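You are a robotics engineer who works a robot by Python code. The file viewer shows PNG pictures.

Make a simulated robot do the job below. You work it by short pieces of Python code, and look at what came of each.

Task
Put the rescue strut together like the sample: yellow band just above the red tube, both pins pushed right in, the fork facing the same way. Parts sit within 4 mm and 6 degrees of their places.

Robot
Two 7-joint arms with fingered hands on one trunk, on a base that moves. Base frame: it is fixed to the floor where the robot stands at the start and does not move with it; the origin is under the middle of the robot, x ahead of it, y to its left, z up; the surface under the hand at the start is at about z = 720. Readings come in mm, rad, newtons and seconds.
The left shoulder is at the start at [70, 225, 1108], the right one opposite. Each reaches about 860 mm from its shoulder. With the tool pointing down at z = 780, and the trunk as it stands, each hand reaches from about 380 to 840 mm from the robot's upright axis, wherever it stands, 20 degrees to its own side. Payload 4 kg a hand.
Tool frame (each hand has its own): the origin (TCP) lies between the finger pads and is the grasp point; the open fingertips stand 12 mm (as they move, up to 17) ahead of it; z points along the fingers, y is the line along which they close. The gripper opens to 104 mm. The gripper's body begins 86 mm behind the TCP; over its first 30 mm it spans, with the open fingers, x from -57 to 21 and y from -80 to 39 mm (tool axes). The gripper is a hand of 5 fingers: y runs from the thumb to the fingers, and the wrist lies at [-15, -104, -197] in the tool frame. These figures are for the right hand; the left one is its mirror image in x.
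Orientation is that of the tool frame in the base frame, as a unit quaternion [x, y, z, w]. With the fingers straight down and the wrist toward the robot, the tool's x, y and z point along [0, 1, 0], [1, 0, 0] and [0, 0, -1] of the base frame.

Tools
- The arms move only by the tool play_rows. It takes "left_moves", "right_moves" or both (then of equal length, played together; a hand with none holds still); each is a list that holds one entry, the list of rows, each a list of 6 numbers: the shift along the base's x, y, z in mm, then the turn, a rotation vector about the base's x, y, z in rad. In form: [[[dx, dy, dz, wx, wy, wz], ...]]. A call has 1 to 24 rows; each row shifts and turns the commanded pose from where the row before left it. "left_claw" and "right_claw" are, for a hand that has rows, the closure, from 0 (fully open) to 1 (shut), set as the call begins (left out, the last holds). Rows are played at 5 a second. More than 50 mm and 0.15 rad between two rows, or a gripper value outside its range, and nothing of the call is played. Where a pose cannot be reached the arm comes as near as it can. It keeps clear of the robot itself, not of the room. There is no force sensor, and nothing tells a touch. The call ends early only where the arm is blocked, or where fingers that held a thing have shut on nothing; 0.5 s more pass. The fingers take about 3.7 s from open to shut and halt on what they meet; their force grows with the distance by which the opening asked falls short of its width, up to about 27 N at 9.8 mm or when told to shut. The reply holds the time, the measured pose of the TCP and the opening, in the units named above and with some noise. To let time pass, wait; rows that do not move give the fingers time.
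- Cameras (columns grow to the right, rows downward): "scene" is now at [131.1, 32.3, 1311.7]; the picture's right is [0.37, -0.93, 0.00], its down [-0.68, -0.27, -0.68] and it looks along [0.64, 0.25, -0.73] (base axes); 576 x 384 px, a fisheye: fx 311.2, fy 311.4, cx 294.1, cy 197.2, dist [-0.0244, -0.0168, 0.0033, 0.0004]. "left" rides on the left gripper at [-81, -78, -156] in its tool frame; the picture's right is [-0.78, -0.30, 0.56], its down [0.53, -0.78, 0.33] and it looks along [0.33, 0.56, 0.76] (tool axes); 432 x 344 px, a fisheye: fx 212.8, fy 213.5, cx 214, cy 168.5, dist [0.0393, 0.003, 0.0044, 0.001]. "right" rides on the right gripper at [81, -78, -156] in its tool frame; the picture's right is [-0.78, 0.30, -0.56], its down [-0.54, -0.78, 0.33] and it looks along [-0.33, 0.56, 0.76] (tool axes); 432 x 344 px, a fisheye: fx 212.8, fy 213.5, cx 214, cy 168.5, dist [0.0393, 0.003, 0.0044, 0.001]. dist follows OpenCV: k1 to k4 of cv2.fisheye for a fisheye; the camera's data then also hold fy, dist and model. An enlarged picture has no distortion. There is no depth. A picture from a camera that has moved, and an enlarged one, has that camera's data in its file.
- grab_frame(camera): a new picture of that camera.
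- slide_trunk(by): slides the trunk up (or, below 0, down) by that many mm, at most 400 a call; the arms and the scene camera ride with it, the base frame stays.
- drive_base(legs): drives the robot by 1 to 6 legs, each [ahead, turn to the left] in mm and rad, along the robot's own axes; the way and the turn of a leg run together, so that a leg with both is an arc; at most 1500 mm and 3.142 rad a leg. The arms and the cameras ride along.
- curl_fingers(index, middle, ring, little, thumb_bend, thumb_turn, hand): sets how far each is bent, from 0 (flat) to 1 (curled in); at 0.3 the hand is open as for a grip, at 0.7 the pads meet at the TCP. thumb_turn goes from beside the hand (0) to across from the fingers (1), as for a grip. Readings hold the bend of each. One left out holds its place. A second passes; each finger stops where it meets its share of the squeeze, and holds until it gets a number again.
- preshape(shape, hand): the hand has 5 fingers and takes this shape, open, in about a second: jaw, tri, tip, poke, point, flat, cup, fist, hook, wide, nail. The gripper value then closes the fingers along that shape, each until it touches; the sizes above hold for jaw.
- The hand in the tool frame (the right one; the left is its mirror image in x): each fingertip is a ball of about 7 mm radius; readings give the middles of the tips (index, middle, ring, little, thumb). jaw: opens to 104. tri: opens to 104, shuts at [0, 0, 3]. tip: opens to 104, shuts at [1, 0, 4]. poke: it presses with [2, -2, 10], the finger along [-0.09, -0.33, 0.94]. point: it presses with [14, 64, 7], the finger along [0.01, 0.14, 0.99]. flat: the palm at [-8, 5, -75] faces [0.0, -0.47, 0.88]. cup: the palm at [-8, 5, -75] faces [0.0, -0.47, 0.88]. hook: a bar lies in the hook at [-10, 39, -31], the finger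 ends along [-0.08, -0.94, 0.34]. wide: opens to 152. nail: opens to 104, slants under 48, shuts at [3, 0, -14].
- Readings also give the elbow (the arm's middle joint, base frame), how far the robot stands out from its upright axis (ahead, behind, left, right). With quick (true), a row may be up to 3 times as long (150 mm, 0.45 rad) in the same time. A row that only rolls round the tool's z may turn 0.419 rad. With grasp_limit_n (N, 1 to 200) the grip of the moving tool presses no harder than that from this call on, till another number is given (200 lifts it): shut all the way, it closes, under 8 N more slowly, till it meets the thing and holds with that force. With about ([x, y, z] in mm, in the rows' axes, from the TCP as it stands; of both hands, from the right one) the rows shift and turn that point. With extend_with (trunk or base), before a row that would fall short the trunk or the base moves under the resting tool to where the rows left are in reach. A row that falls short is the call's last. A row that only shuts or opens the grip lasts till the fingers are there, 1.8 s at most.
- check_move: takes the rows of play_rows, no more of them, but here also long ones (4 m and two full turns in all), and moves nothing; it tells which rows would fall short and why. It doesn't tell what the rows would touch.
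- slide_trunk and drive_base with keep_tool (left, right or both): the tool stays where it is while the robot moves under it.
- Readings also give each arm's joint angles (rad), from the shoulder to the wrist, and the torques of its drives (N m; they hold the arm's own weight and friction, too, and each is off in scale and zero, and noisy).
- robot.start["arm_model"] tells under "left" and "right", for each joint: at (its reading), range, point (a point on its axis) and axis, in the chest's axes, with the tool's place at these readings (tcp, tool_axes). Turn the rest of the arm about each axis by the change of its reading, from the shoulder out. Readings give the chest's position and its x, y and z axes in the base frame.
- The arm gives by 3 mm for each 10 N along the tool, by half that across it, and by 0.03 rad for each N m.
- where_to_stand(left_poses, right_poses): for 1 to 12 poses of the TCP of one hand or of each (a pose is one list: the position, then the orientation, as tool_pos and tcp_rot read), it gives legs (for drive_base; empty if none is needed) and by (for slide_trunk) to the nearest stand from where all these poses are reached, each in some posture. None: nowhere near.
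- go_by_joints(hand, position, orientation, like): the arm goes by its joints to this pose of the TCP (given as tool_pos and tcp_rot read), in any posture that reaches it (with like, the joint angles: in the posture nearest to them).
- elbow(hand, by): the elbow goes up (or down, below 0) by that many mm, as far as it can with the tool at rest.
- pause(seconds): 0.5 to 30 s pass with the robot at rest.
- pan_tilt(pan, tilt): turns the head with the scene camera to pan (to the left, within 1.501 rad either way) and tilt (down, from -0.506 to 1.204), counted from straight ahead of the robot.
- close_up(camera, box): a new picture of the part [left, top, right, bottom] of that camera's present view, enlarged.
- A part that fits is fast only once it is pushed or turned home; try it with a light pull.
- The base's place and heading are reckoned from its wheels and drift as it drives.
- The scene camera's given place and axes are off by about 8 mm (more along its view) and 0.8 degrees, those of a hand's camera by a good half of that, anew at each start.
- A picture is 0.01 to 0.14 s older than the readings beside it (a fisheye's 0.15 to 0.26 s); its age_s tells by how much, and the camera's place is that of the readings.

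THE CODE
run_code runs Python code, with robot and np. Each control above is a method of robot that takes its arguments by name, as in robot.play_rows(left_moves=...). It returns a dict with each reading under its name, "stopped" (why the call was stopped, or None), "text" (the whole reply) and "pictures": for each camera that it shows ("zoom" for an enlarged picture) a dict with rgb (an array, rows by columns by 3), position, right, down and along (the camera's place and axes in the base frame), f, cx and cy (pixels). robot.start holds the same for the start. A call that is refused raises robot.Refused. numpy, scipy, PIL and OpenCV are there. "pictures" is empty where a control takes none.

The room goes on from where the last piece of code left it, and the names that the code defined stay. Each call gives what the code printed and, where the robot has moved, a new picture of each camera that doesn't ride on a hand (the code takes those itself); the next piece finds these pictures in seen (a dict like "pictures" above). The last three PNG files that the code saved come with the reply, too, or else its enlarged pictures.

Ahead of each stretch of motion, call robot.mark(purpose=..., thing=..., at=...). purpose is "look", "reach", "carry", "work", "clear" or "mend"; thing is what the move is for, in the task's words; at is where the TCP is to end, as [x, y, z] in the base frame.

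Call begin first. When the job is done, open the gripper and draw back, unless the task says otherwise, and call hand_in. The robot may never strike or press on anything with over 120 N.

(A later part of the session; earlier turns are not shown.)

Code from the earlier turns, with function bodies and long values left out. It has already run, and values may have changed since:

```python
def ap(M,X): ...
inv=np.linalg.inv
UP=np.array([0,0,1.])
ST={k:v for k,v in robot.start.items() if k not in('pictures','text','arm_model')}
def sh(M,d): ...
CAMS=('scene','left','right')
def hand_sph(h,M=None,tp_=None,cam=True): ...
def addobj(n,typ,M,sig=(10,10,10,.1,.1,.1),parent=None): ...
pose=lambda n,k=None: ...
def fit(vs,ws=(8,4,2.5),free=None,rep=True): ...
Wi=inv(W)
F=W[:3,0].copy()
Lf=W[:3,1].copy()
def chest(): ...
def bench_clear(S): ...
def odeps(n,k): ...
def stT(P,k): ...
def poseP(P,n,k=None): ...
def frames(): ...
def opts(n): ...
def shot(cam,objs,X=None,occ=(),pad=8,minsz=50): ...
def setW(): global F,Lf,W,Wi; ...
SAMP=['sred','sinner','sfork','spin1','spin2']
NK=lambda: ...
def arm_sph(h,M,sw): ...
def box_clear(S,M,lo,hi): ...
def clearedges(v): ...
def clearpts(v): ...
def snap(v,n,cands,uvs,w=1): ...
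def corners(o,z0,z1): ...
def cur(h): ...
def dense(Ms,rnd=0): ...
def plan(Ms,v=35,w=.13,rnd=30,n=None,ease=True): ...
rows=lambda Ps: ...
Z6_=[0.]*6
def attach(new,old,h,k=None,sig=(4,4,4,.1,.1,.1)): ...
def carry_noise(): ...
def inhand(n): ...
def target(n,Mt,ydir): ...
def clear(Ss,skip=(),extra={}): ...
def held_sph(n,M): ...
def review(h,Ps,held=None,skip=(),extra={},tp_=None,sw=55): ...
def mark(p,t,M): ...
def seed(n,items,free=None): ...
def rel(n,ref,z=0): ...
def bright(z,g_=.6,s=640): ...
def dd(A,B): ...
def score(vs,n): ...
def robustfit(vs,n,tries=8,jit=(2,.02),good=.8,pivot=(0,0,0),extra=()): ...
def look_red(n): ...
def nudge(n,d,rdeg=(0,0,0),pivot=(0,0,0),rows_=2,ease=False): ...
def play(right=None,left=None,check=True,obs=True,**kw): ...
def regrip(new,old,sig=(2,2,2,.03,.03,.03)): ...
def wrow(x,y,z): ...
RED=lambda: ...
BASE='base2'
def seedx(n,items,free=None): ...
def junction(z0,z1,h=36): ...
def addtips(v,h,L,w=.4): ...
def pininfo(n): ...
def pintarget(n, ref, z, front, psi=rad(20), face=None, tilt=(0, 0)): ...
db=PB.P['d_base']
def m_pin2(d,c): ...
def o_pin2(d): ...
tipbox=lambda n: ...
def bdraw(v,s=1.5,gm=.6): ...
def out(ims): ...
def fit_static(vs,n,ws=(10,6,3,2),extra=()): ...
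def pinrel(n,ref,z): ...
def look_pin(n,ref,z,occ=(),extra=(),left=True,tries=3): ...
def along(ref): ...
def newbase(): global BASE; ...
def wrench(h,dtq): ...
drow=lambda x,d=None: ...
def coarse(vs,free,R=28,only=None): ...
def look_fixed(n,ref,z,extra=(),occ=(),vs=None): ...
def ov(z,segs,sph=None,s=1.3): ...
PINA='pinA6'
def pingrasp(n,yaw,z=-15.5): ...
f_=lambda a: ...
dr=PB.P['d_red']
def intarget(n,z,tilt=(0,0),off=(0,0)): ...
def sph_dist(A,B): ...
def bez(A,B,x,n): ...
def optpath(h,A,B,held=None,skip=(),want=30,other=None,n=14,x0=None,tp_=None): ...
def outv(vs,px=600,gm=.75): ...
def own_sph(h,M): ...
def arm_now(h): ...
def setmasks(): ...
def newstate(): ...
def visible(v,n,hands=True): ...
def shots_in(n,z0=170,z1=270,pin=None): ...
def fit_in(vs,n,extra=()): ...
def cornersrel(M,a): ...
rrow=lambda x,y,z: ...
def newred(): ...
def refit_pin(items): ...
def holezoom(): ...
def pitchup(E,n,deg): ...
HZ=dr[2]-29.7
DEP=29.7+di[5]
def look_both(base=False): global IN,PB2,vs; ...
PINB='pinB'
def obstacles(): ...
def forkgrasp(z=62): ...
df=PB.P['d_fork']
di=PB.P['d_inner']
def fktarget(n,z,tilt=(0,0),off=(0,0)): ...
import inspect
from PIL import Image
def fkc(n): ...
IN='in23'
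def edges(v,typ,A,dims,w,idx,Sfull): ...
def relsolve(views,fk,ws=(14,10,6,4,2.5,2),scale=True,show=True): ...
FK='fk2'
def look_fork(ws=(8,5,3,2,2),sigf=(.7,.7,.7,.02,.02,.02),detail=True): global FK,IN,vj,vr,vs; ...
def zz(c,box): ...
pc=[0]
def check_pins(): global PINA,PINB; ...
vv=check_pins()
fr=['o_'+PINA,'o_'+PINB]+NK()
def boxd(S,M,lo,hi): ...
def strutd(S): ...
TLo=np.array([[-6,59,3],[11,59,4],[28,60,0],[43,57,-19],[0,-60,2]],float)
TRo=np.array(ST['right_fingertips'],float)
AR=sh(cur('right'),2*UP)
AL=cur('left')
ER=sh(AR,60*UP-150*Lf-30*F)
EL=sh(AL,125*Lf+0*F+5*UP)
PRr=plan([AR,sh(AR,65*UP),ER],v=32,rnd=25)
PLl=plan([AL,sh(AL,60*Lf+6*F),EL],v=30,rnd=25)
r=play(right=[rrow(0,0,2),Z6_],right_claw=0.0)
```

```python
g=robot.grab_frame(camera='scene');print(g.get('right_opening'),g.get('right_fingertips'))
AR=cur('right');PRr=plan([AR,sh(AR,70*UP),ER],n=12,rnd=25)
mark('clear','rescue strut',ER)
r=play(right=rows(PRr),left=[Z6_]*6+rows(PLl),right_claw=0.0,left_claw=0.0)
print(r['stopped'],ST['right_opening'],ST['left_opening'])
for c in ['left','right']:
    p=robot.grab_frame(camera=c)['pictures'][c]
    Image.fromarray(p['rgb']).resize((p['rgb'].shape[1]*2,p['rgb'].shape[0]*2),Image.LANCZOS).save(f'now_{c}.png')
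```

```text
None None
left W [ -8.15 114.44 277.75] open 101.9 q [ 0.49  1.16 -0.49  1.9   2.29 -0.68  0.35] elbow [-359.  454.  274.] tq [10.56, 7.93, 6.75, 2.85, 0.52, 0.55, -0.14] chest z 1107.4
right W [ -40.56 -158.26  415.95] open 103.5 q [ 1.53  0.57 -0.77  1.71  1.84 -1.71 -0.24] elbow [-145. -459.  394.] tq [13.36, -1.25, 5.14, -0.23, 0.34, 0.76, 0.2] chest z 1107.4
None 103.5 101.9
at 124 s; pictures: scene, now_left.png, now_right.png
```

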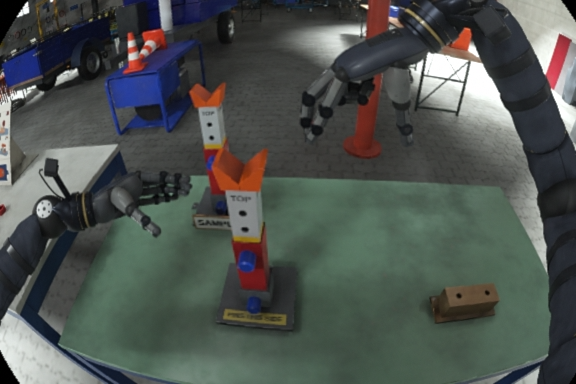

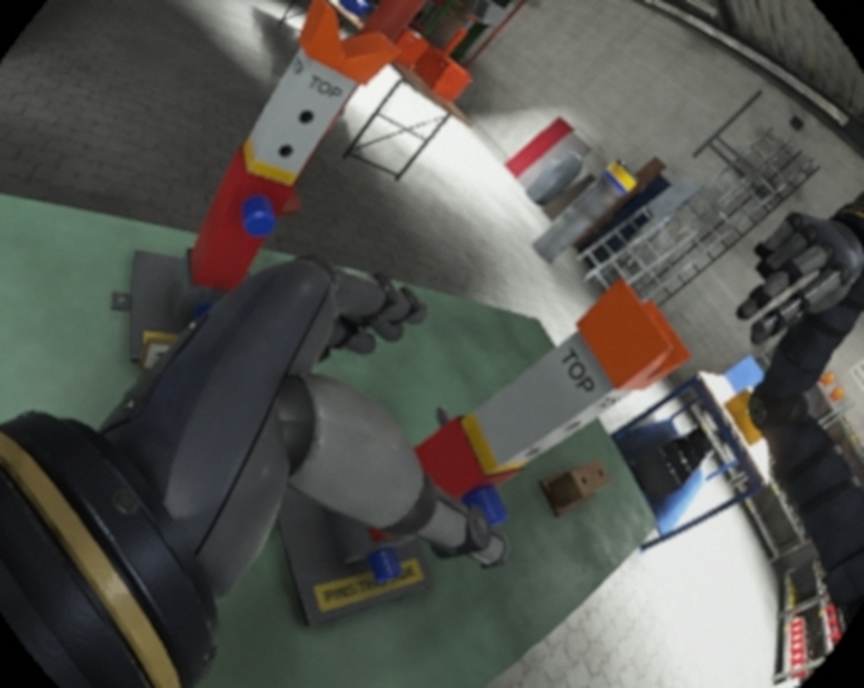

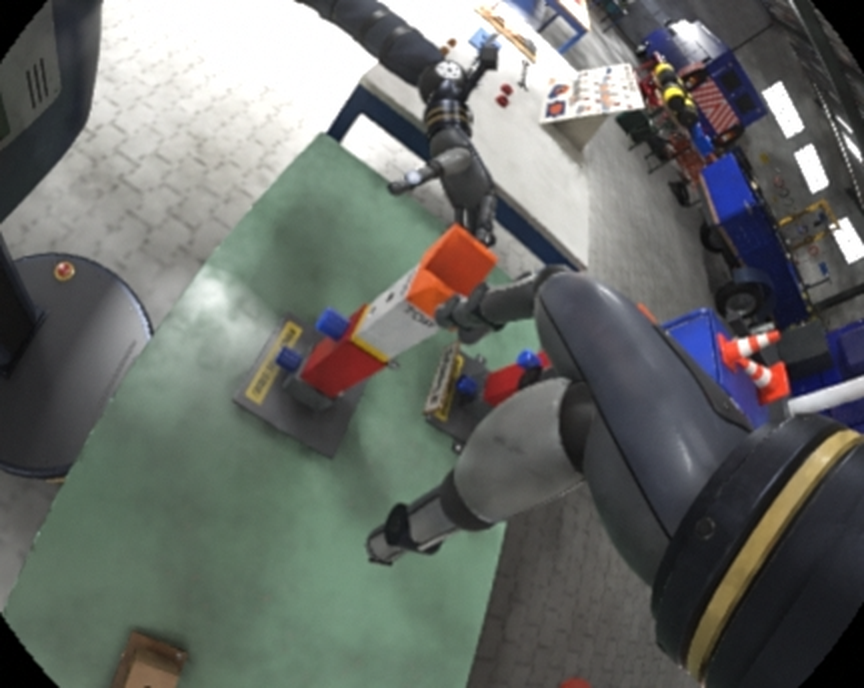

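```python
IN='inF';FK='fkF'
newred()
pc[0]+=1
a,b='pinAc%d'%pc[0],'pinBc%d'%pc[0];regrip(a,PINA,(3,1,1,.02,.02,.02));regrip(b,PINB,(3,1,1,.02,.02,.02));PINA,PINB=a,b
ALL=[BASE,'red',IN,FK,PINA,PINB]
va=[v for v in [shot(c,ALL) for c in CAMS] if v]
vb=[v for v in [shot(c,ALL,X=junction(0,225,55)) for c in CAMS] if v]
vc=[v for v in [shot(c,ALL,X=junction(165,365,40)) for c in CAMS] if v]
vsamp=shot('left',SAMP,occ=['sbase'])
vv=va+vb+vc+[vsamp]
coarse(vv,NK())
fr=NK()+['o_'+n for n in ALL[1:]]
fit(vv,(6,4),free=NK(),rep=False)
fit(vv,(4,3,2,2),free=fr)
print('--- built')
print((Wi@pose(BASE))[:3,3]);rel('red',BASE);rel(IN,'red',dr[2]-DEP);rel(FK,IN,di[2]);pinrel(PINA,BASE,db[3]);pinrel(PINB,'red',HZ)
print('fork x axis in base',(inv(pose(BASE))@pose(FK))[:3,0],'top',ap(Wi@pose(FK),[0,0,df[3]]))
print('--- sample',SAMP)
rel('sred','sbase');rel('sinner','sred',dr[2]-DEP);rel('sfork','sinner',di[2])
for n in ('spin1','spin2'): pinrel(n,'sbase',db[3]);pinrel(n,'sred',HZ)
print('fork x axis in base',(inv(pose('sbase'))@pose('sfork'))[:3,0],'top',ap(Wi@pose('sfork'),[0,0,df[3]]))
outv(va);outv(vb);outv(vc[:2]+[vsamp])
```

```text
332 scene [('base139', 84, 0.28), ('red', 76, 0.25), ('inF', 74, 0.16), ('fkF', 106, 0.32), ('pinAc2', 65, 0.24), ('pinBc2', 69, 0.25)]
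333 left [('base139', 41, 0.28), ('red', 37, 0.45), ('inF', 77, 0.15), ('fkF', 76, 0.29), ('pinAc2', 54, 0.41), ('pinBc2', 46, 0.3)]
334 right [('base139', 86, 0.28), ('red', 72, 0.22), ('inF', 73, 0.09), ('fkF', 71, 0.37), ('pinAc2', 75, 0.59), ('pinBc2', 81, 0.35)]
335 scene [('base139', 83, 0.39), ('red', 76, 0.24), ('inF', 69, 0.19), ('pinAc2', 64, 0.33), ('pinBc2', 69, 0.25)]
336 left [('base139', 40, 0.4), ('red', 40, 0.45), ('inF', 73, 0.19), ('fkF', 5, 0.21), ('pinAc2', 60, 0.34), ('pinBc2', 46, 0.35)]
337 right [('base139', 87, 0.31), ('red', 70, 0.43), ('inF', 73, 0.29), ('fkF', 47, 0.48), ('pinAc2', 75, 0.54), ('pinBc2', 84, 0.33)]
338 scene [('base139', 13, 0.28), ('red', 68, 0.21), ('inF', 74, 0.18), ('fkF', 102, 0.41), ('pinBc2', 70, 0.17)]
339 left [('base139', 11, 0.3), ('red', 40, 0.37), ('inF', 77, 0.18), ('fkF', 77, 0.3), ('pinAc2', 30, 0.28), ('pinBc2', 45, 0.29)]
340 right [('base139', 57, 0.62), ('red', 71, 0.28), ('inF', 73, 0.18), ('fkF', 71, 0.47), ('pinAc2', 26, 0.35), ('pinBc2', 83, 0.37)]
341 left [('sred', 60, 0.23), ('sinner', 84, 0.34), ('sfork', 90, 0.4), ('spin1', 12, 0.28), ('spin2', 69, 0.24)]
--- built
[-8.97 -5.32  1.34]
red in base139 pos [ 0.25  0.12 12.04] rot deg [ 0.06 -0.08  0.82]
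inF in red pos [-0.29  0.55 -1.94] rot deg [ 0.39  0.17 -0.11]
fkF in inF pos [ -0.59  -0.33 -29.39] rot deg [0.07 0.53 0.45]
tip [44.1   0.95  0.11] origin [-32.8   -0.29  -1.09] yaw 0.92 pitch(up) 0.89
tip [50.29 -0.11 -1.43] origin [-26.63   0.04  -1.07] yaw -0.11 pitch(up) -0.27
fork x axis in base [-0.02  1.   -0.01] top [ -9.2   -7.12 362.34]
--- sample ['sred', 'sinner', 'sfork', 'spin1', 'spin2']
sred in sbase pos [-0.    0.   11.65] rot deg [ 0. -0.  0.]
sinner in sred pos [ 0.01  0.02 -1.59] rot deg [-0.01  0.01 -0.01]
sfork in sinner pos [  0.01   0.06 -29.22] rot deg [-0.    0.01 -0.01]
tip [43.32 -0.1  -1.66] origin [-33.6   -0.11  -1.65] yaw 0.01 pitch(up) -0.00
tip [  43.32   -0.1  -141.  ] origin [ -33.6    -0.11 -141.  ] yaw 0.01 pitch(up) -0.00
tip [ 49.18  -0.02 138.57] origin [-27.74  -0.03 138.55] yaw 0.00 pitch(up) 0.01
tip [49.18 -0.02 -0.78] origin [-27.74  -0.03  -0.8 ] yaw 0.00 pitch(up) 0.01
fork x axis in base [0. 1. 0.] top [281.24 103.19 362.1 ]
at 124 s; pictures: o061.png, o062.png, o063.png
```

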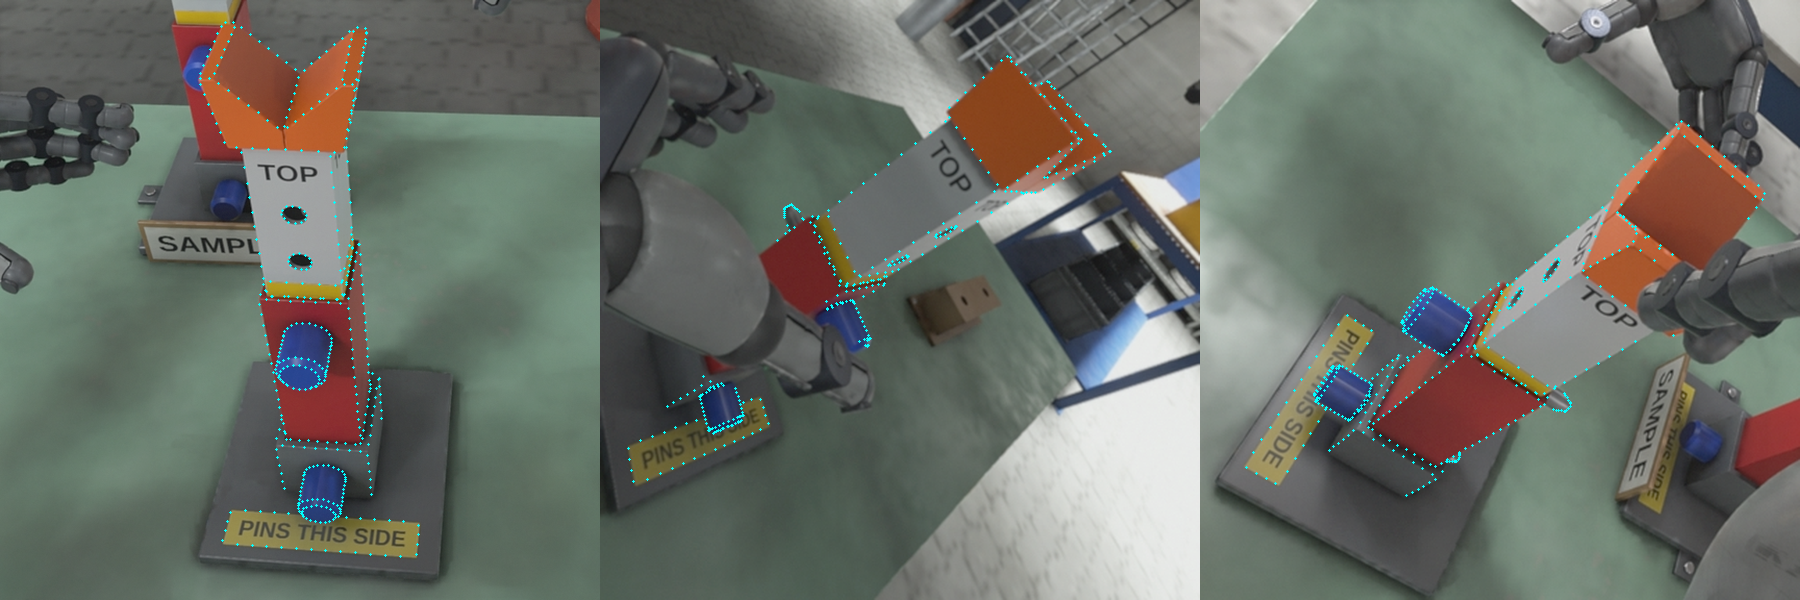

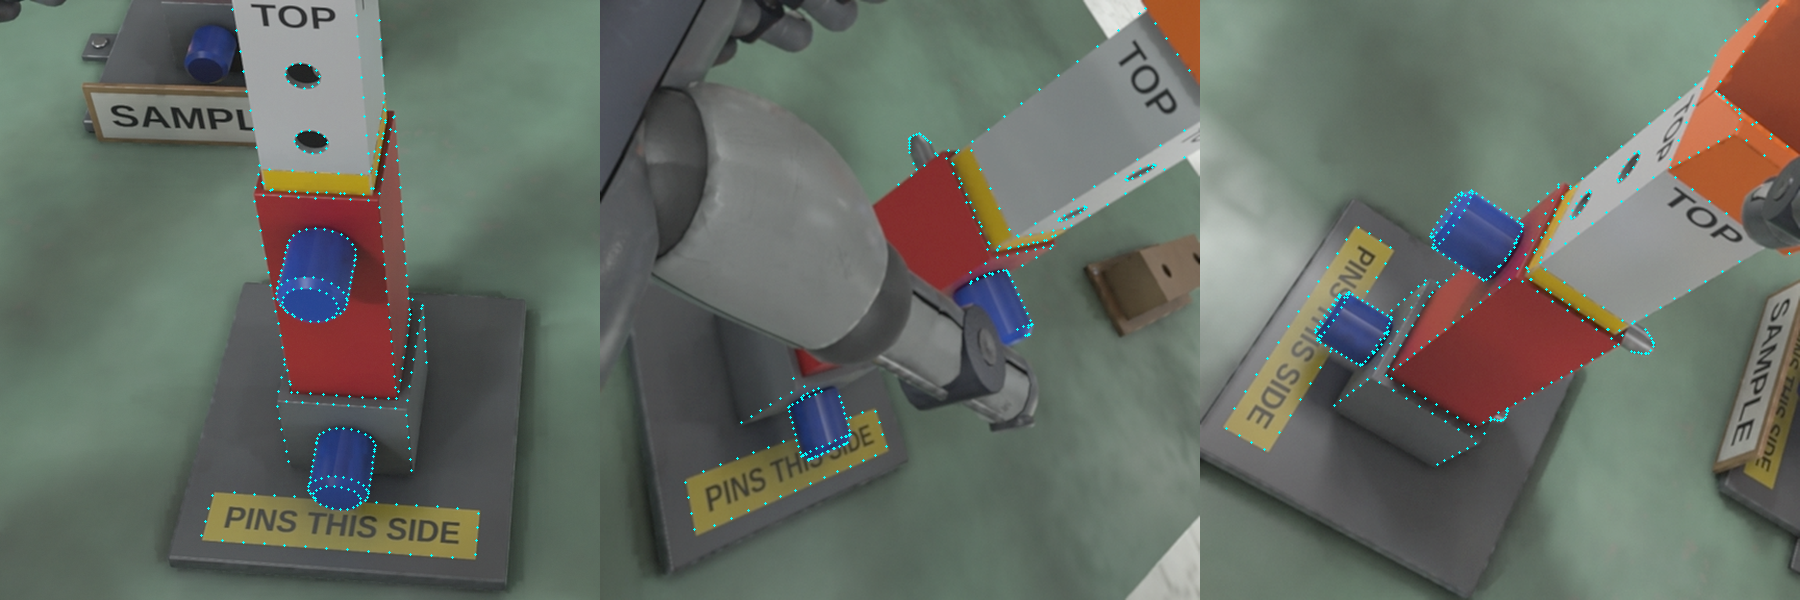

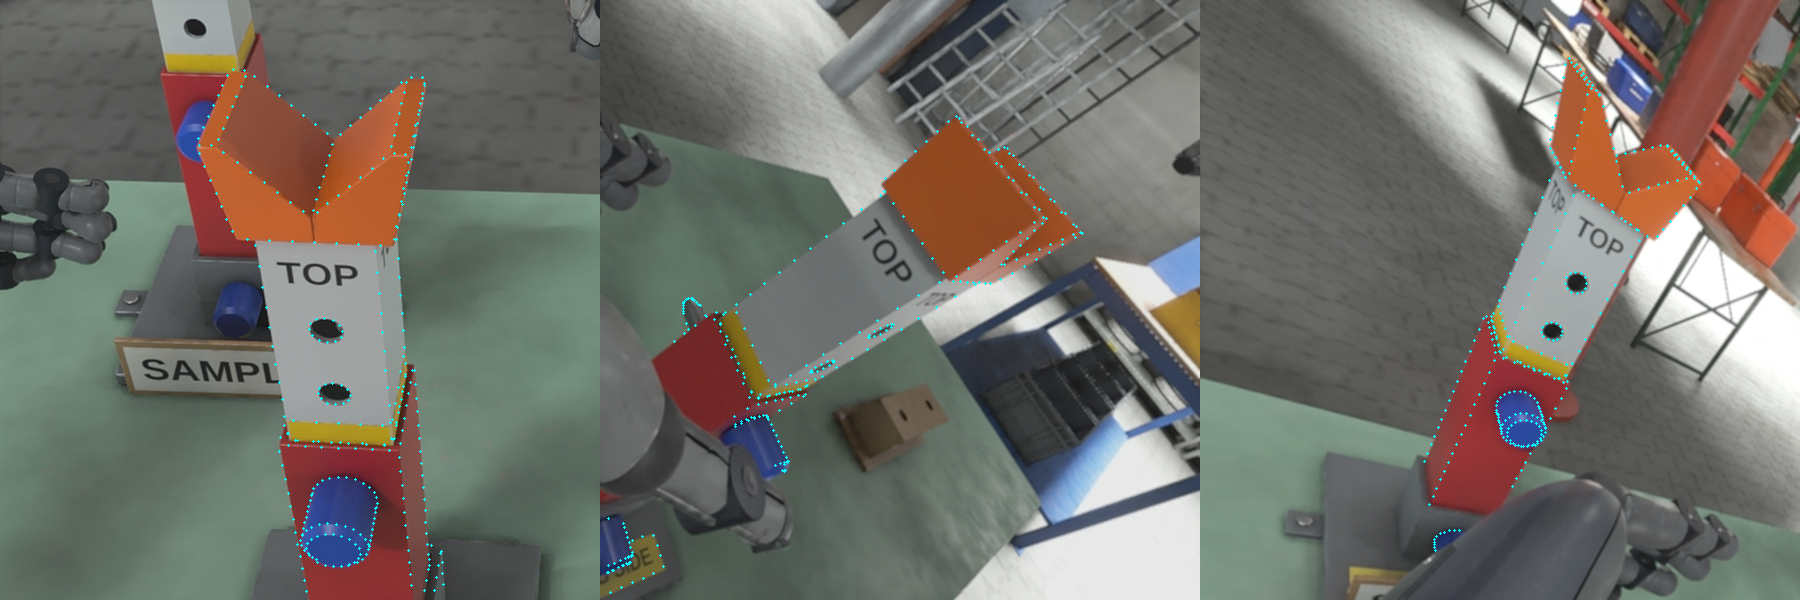

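Request:
hand_in()

```text
Handed in.
```

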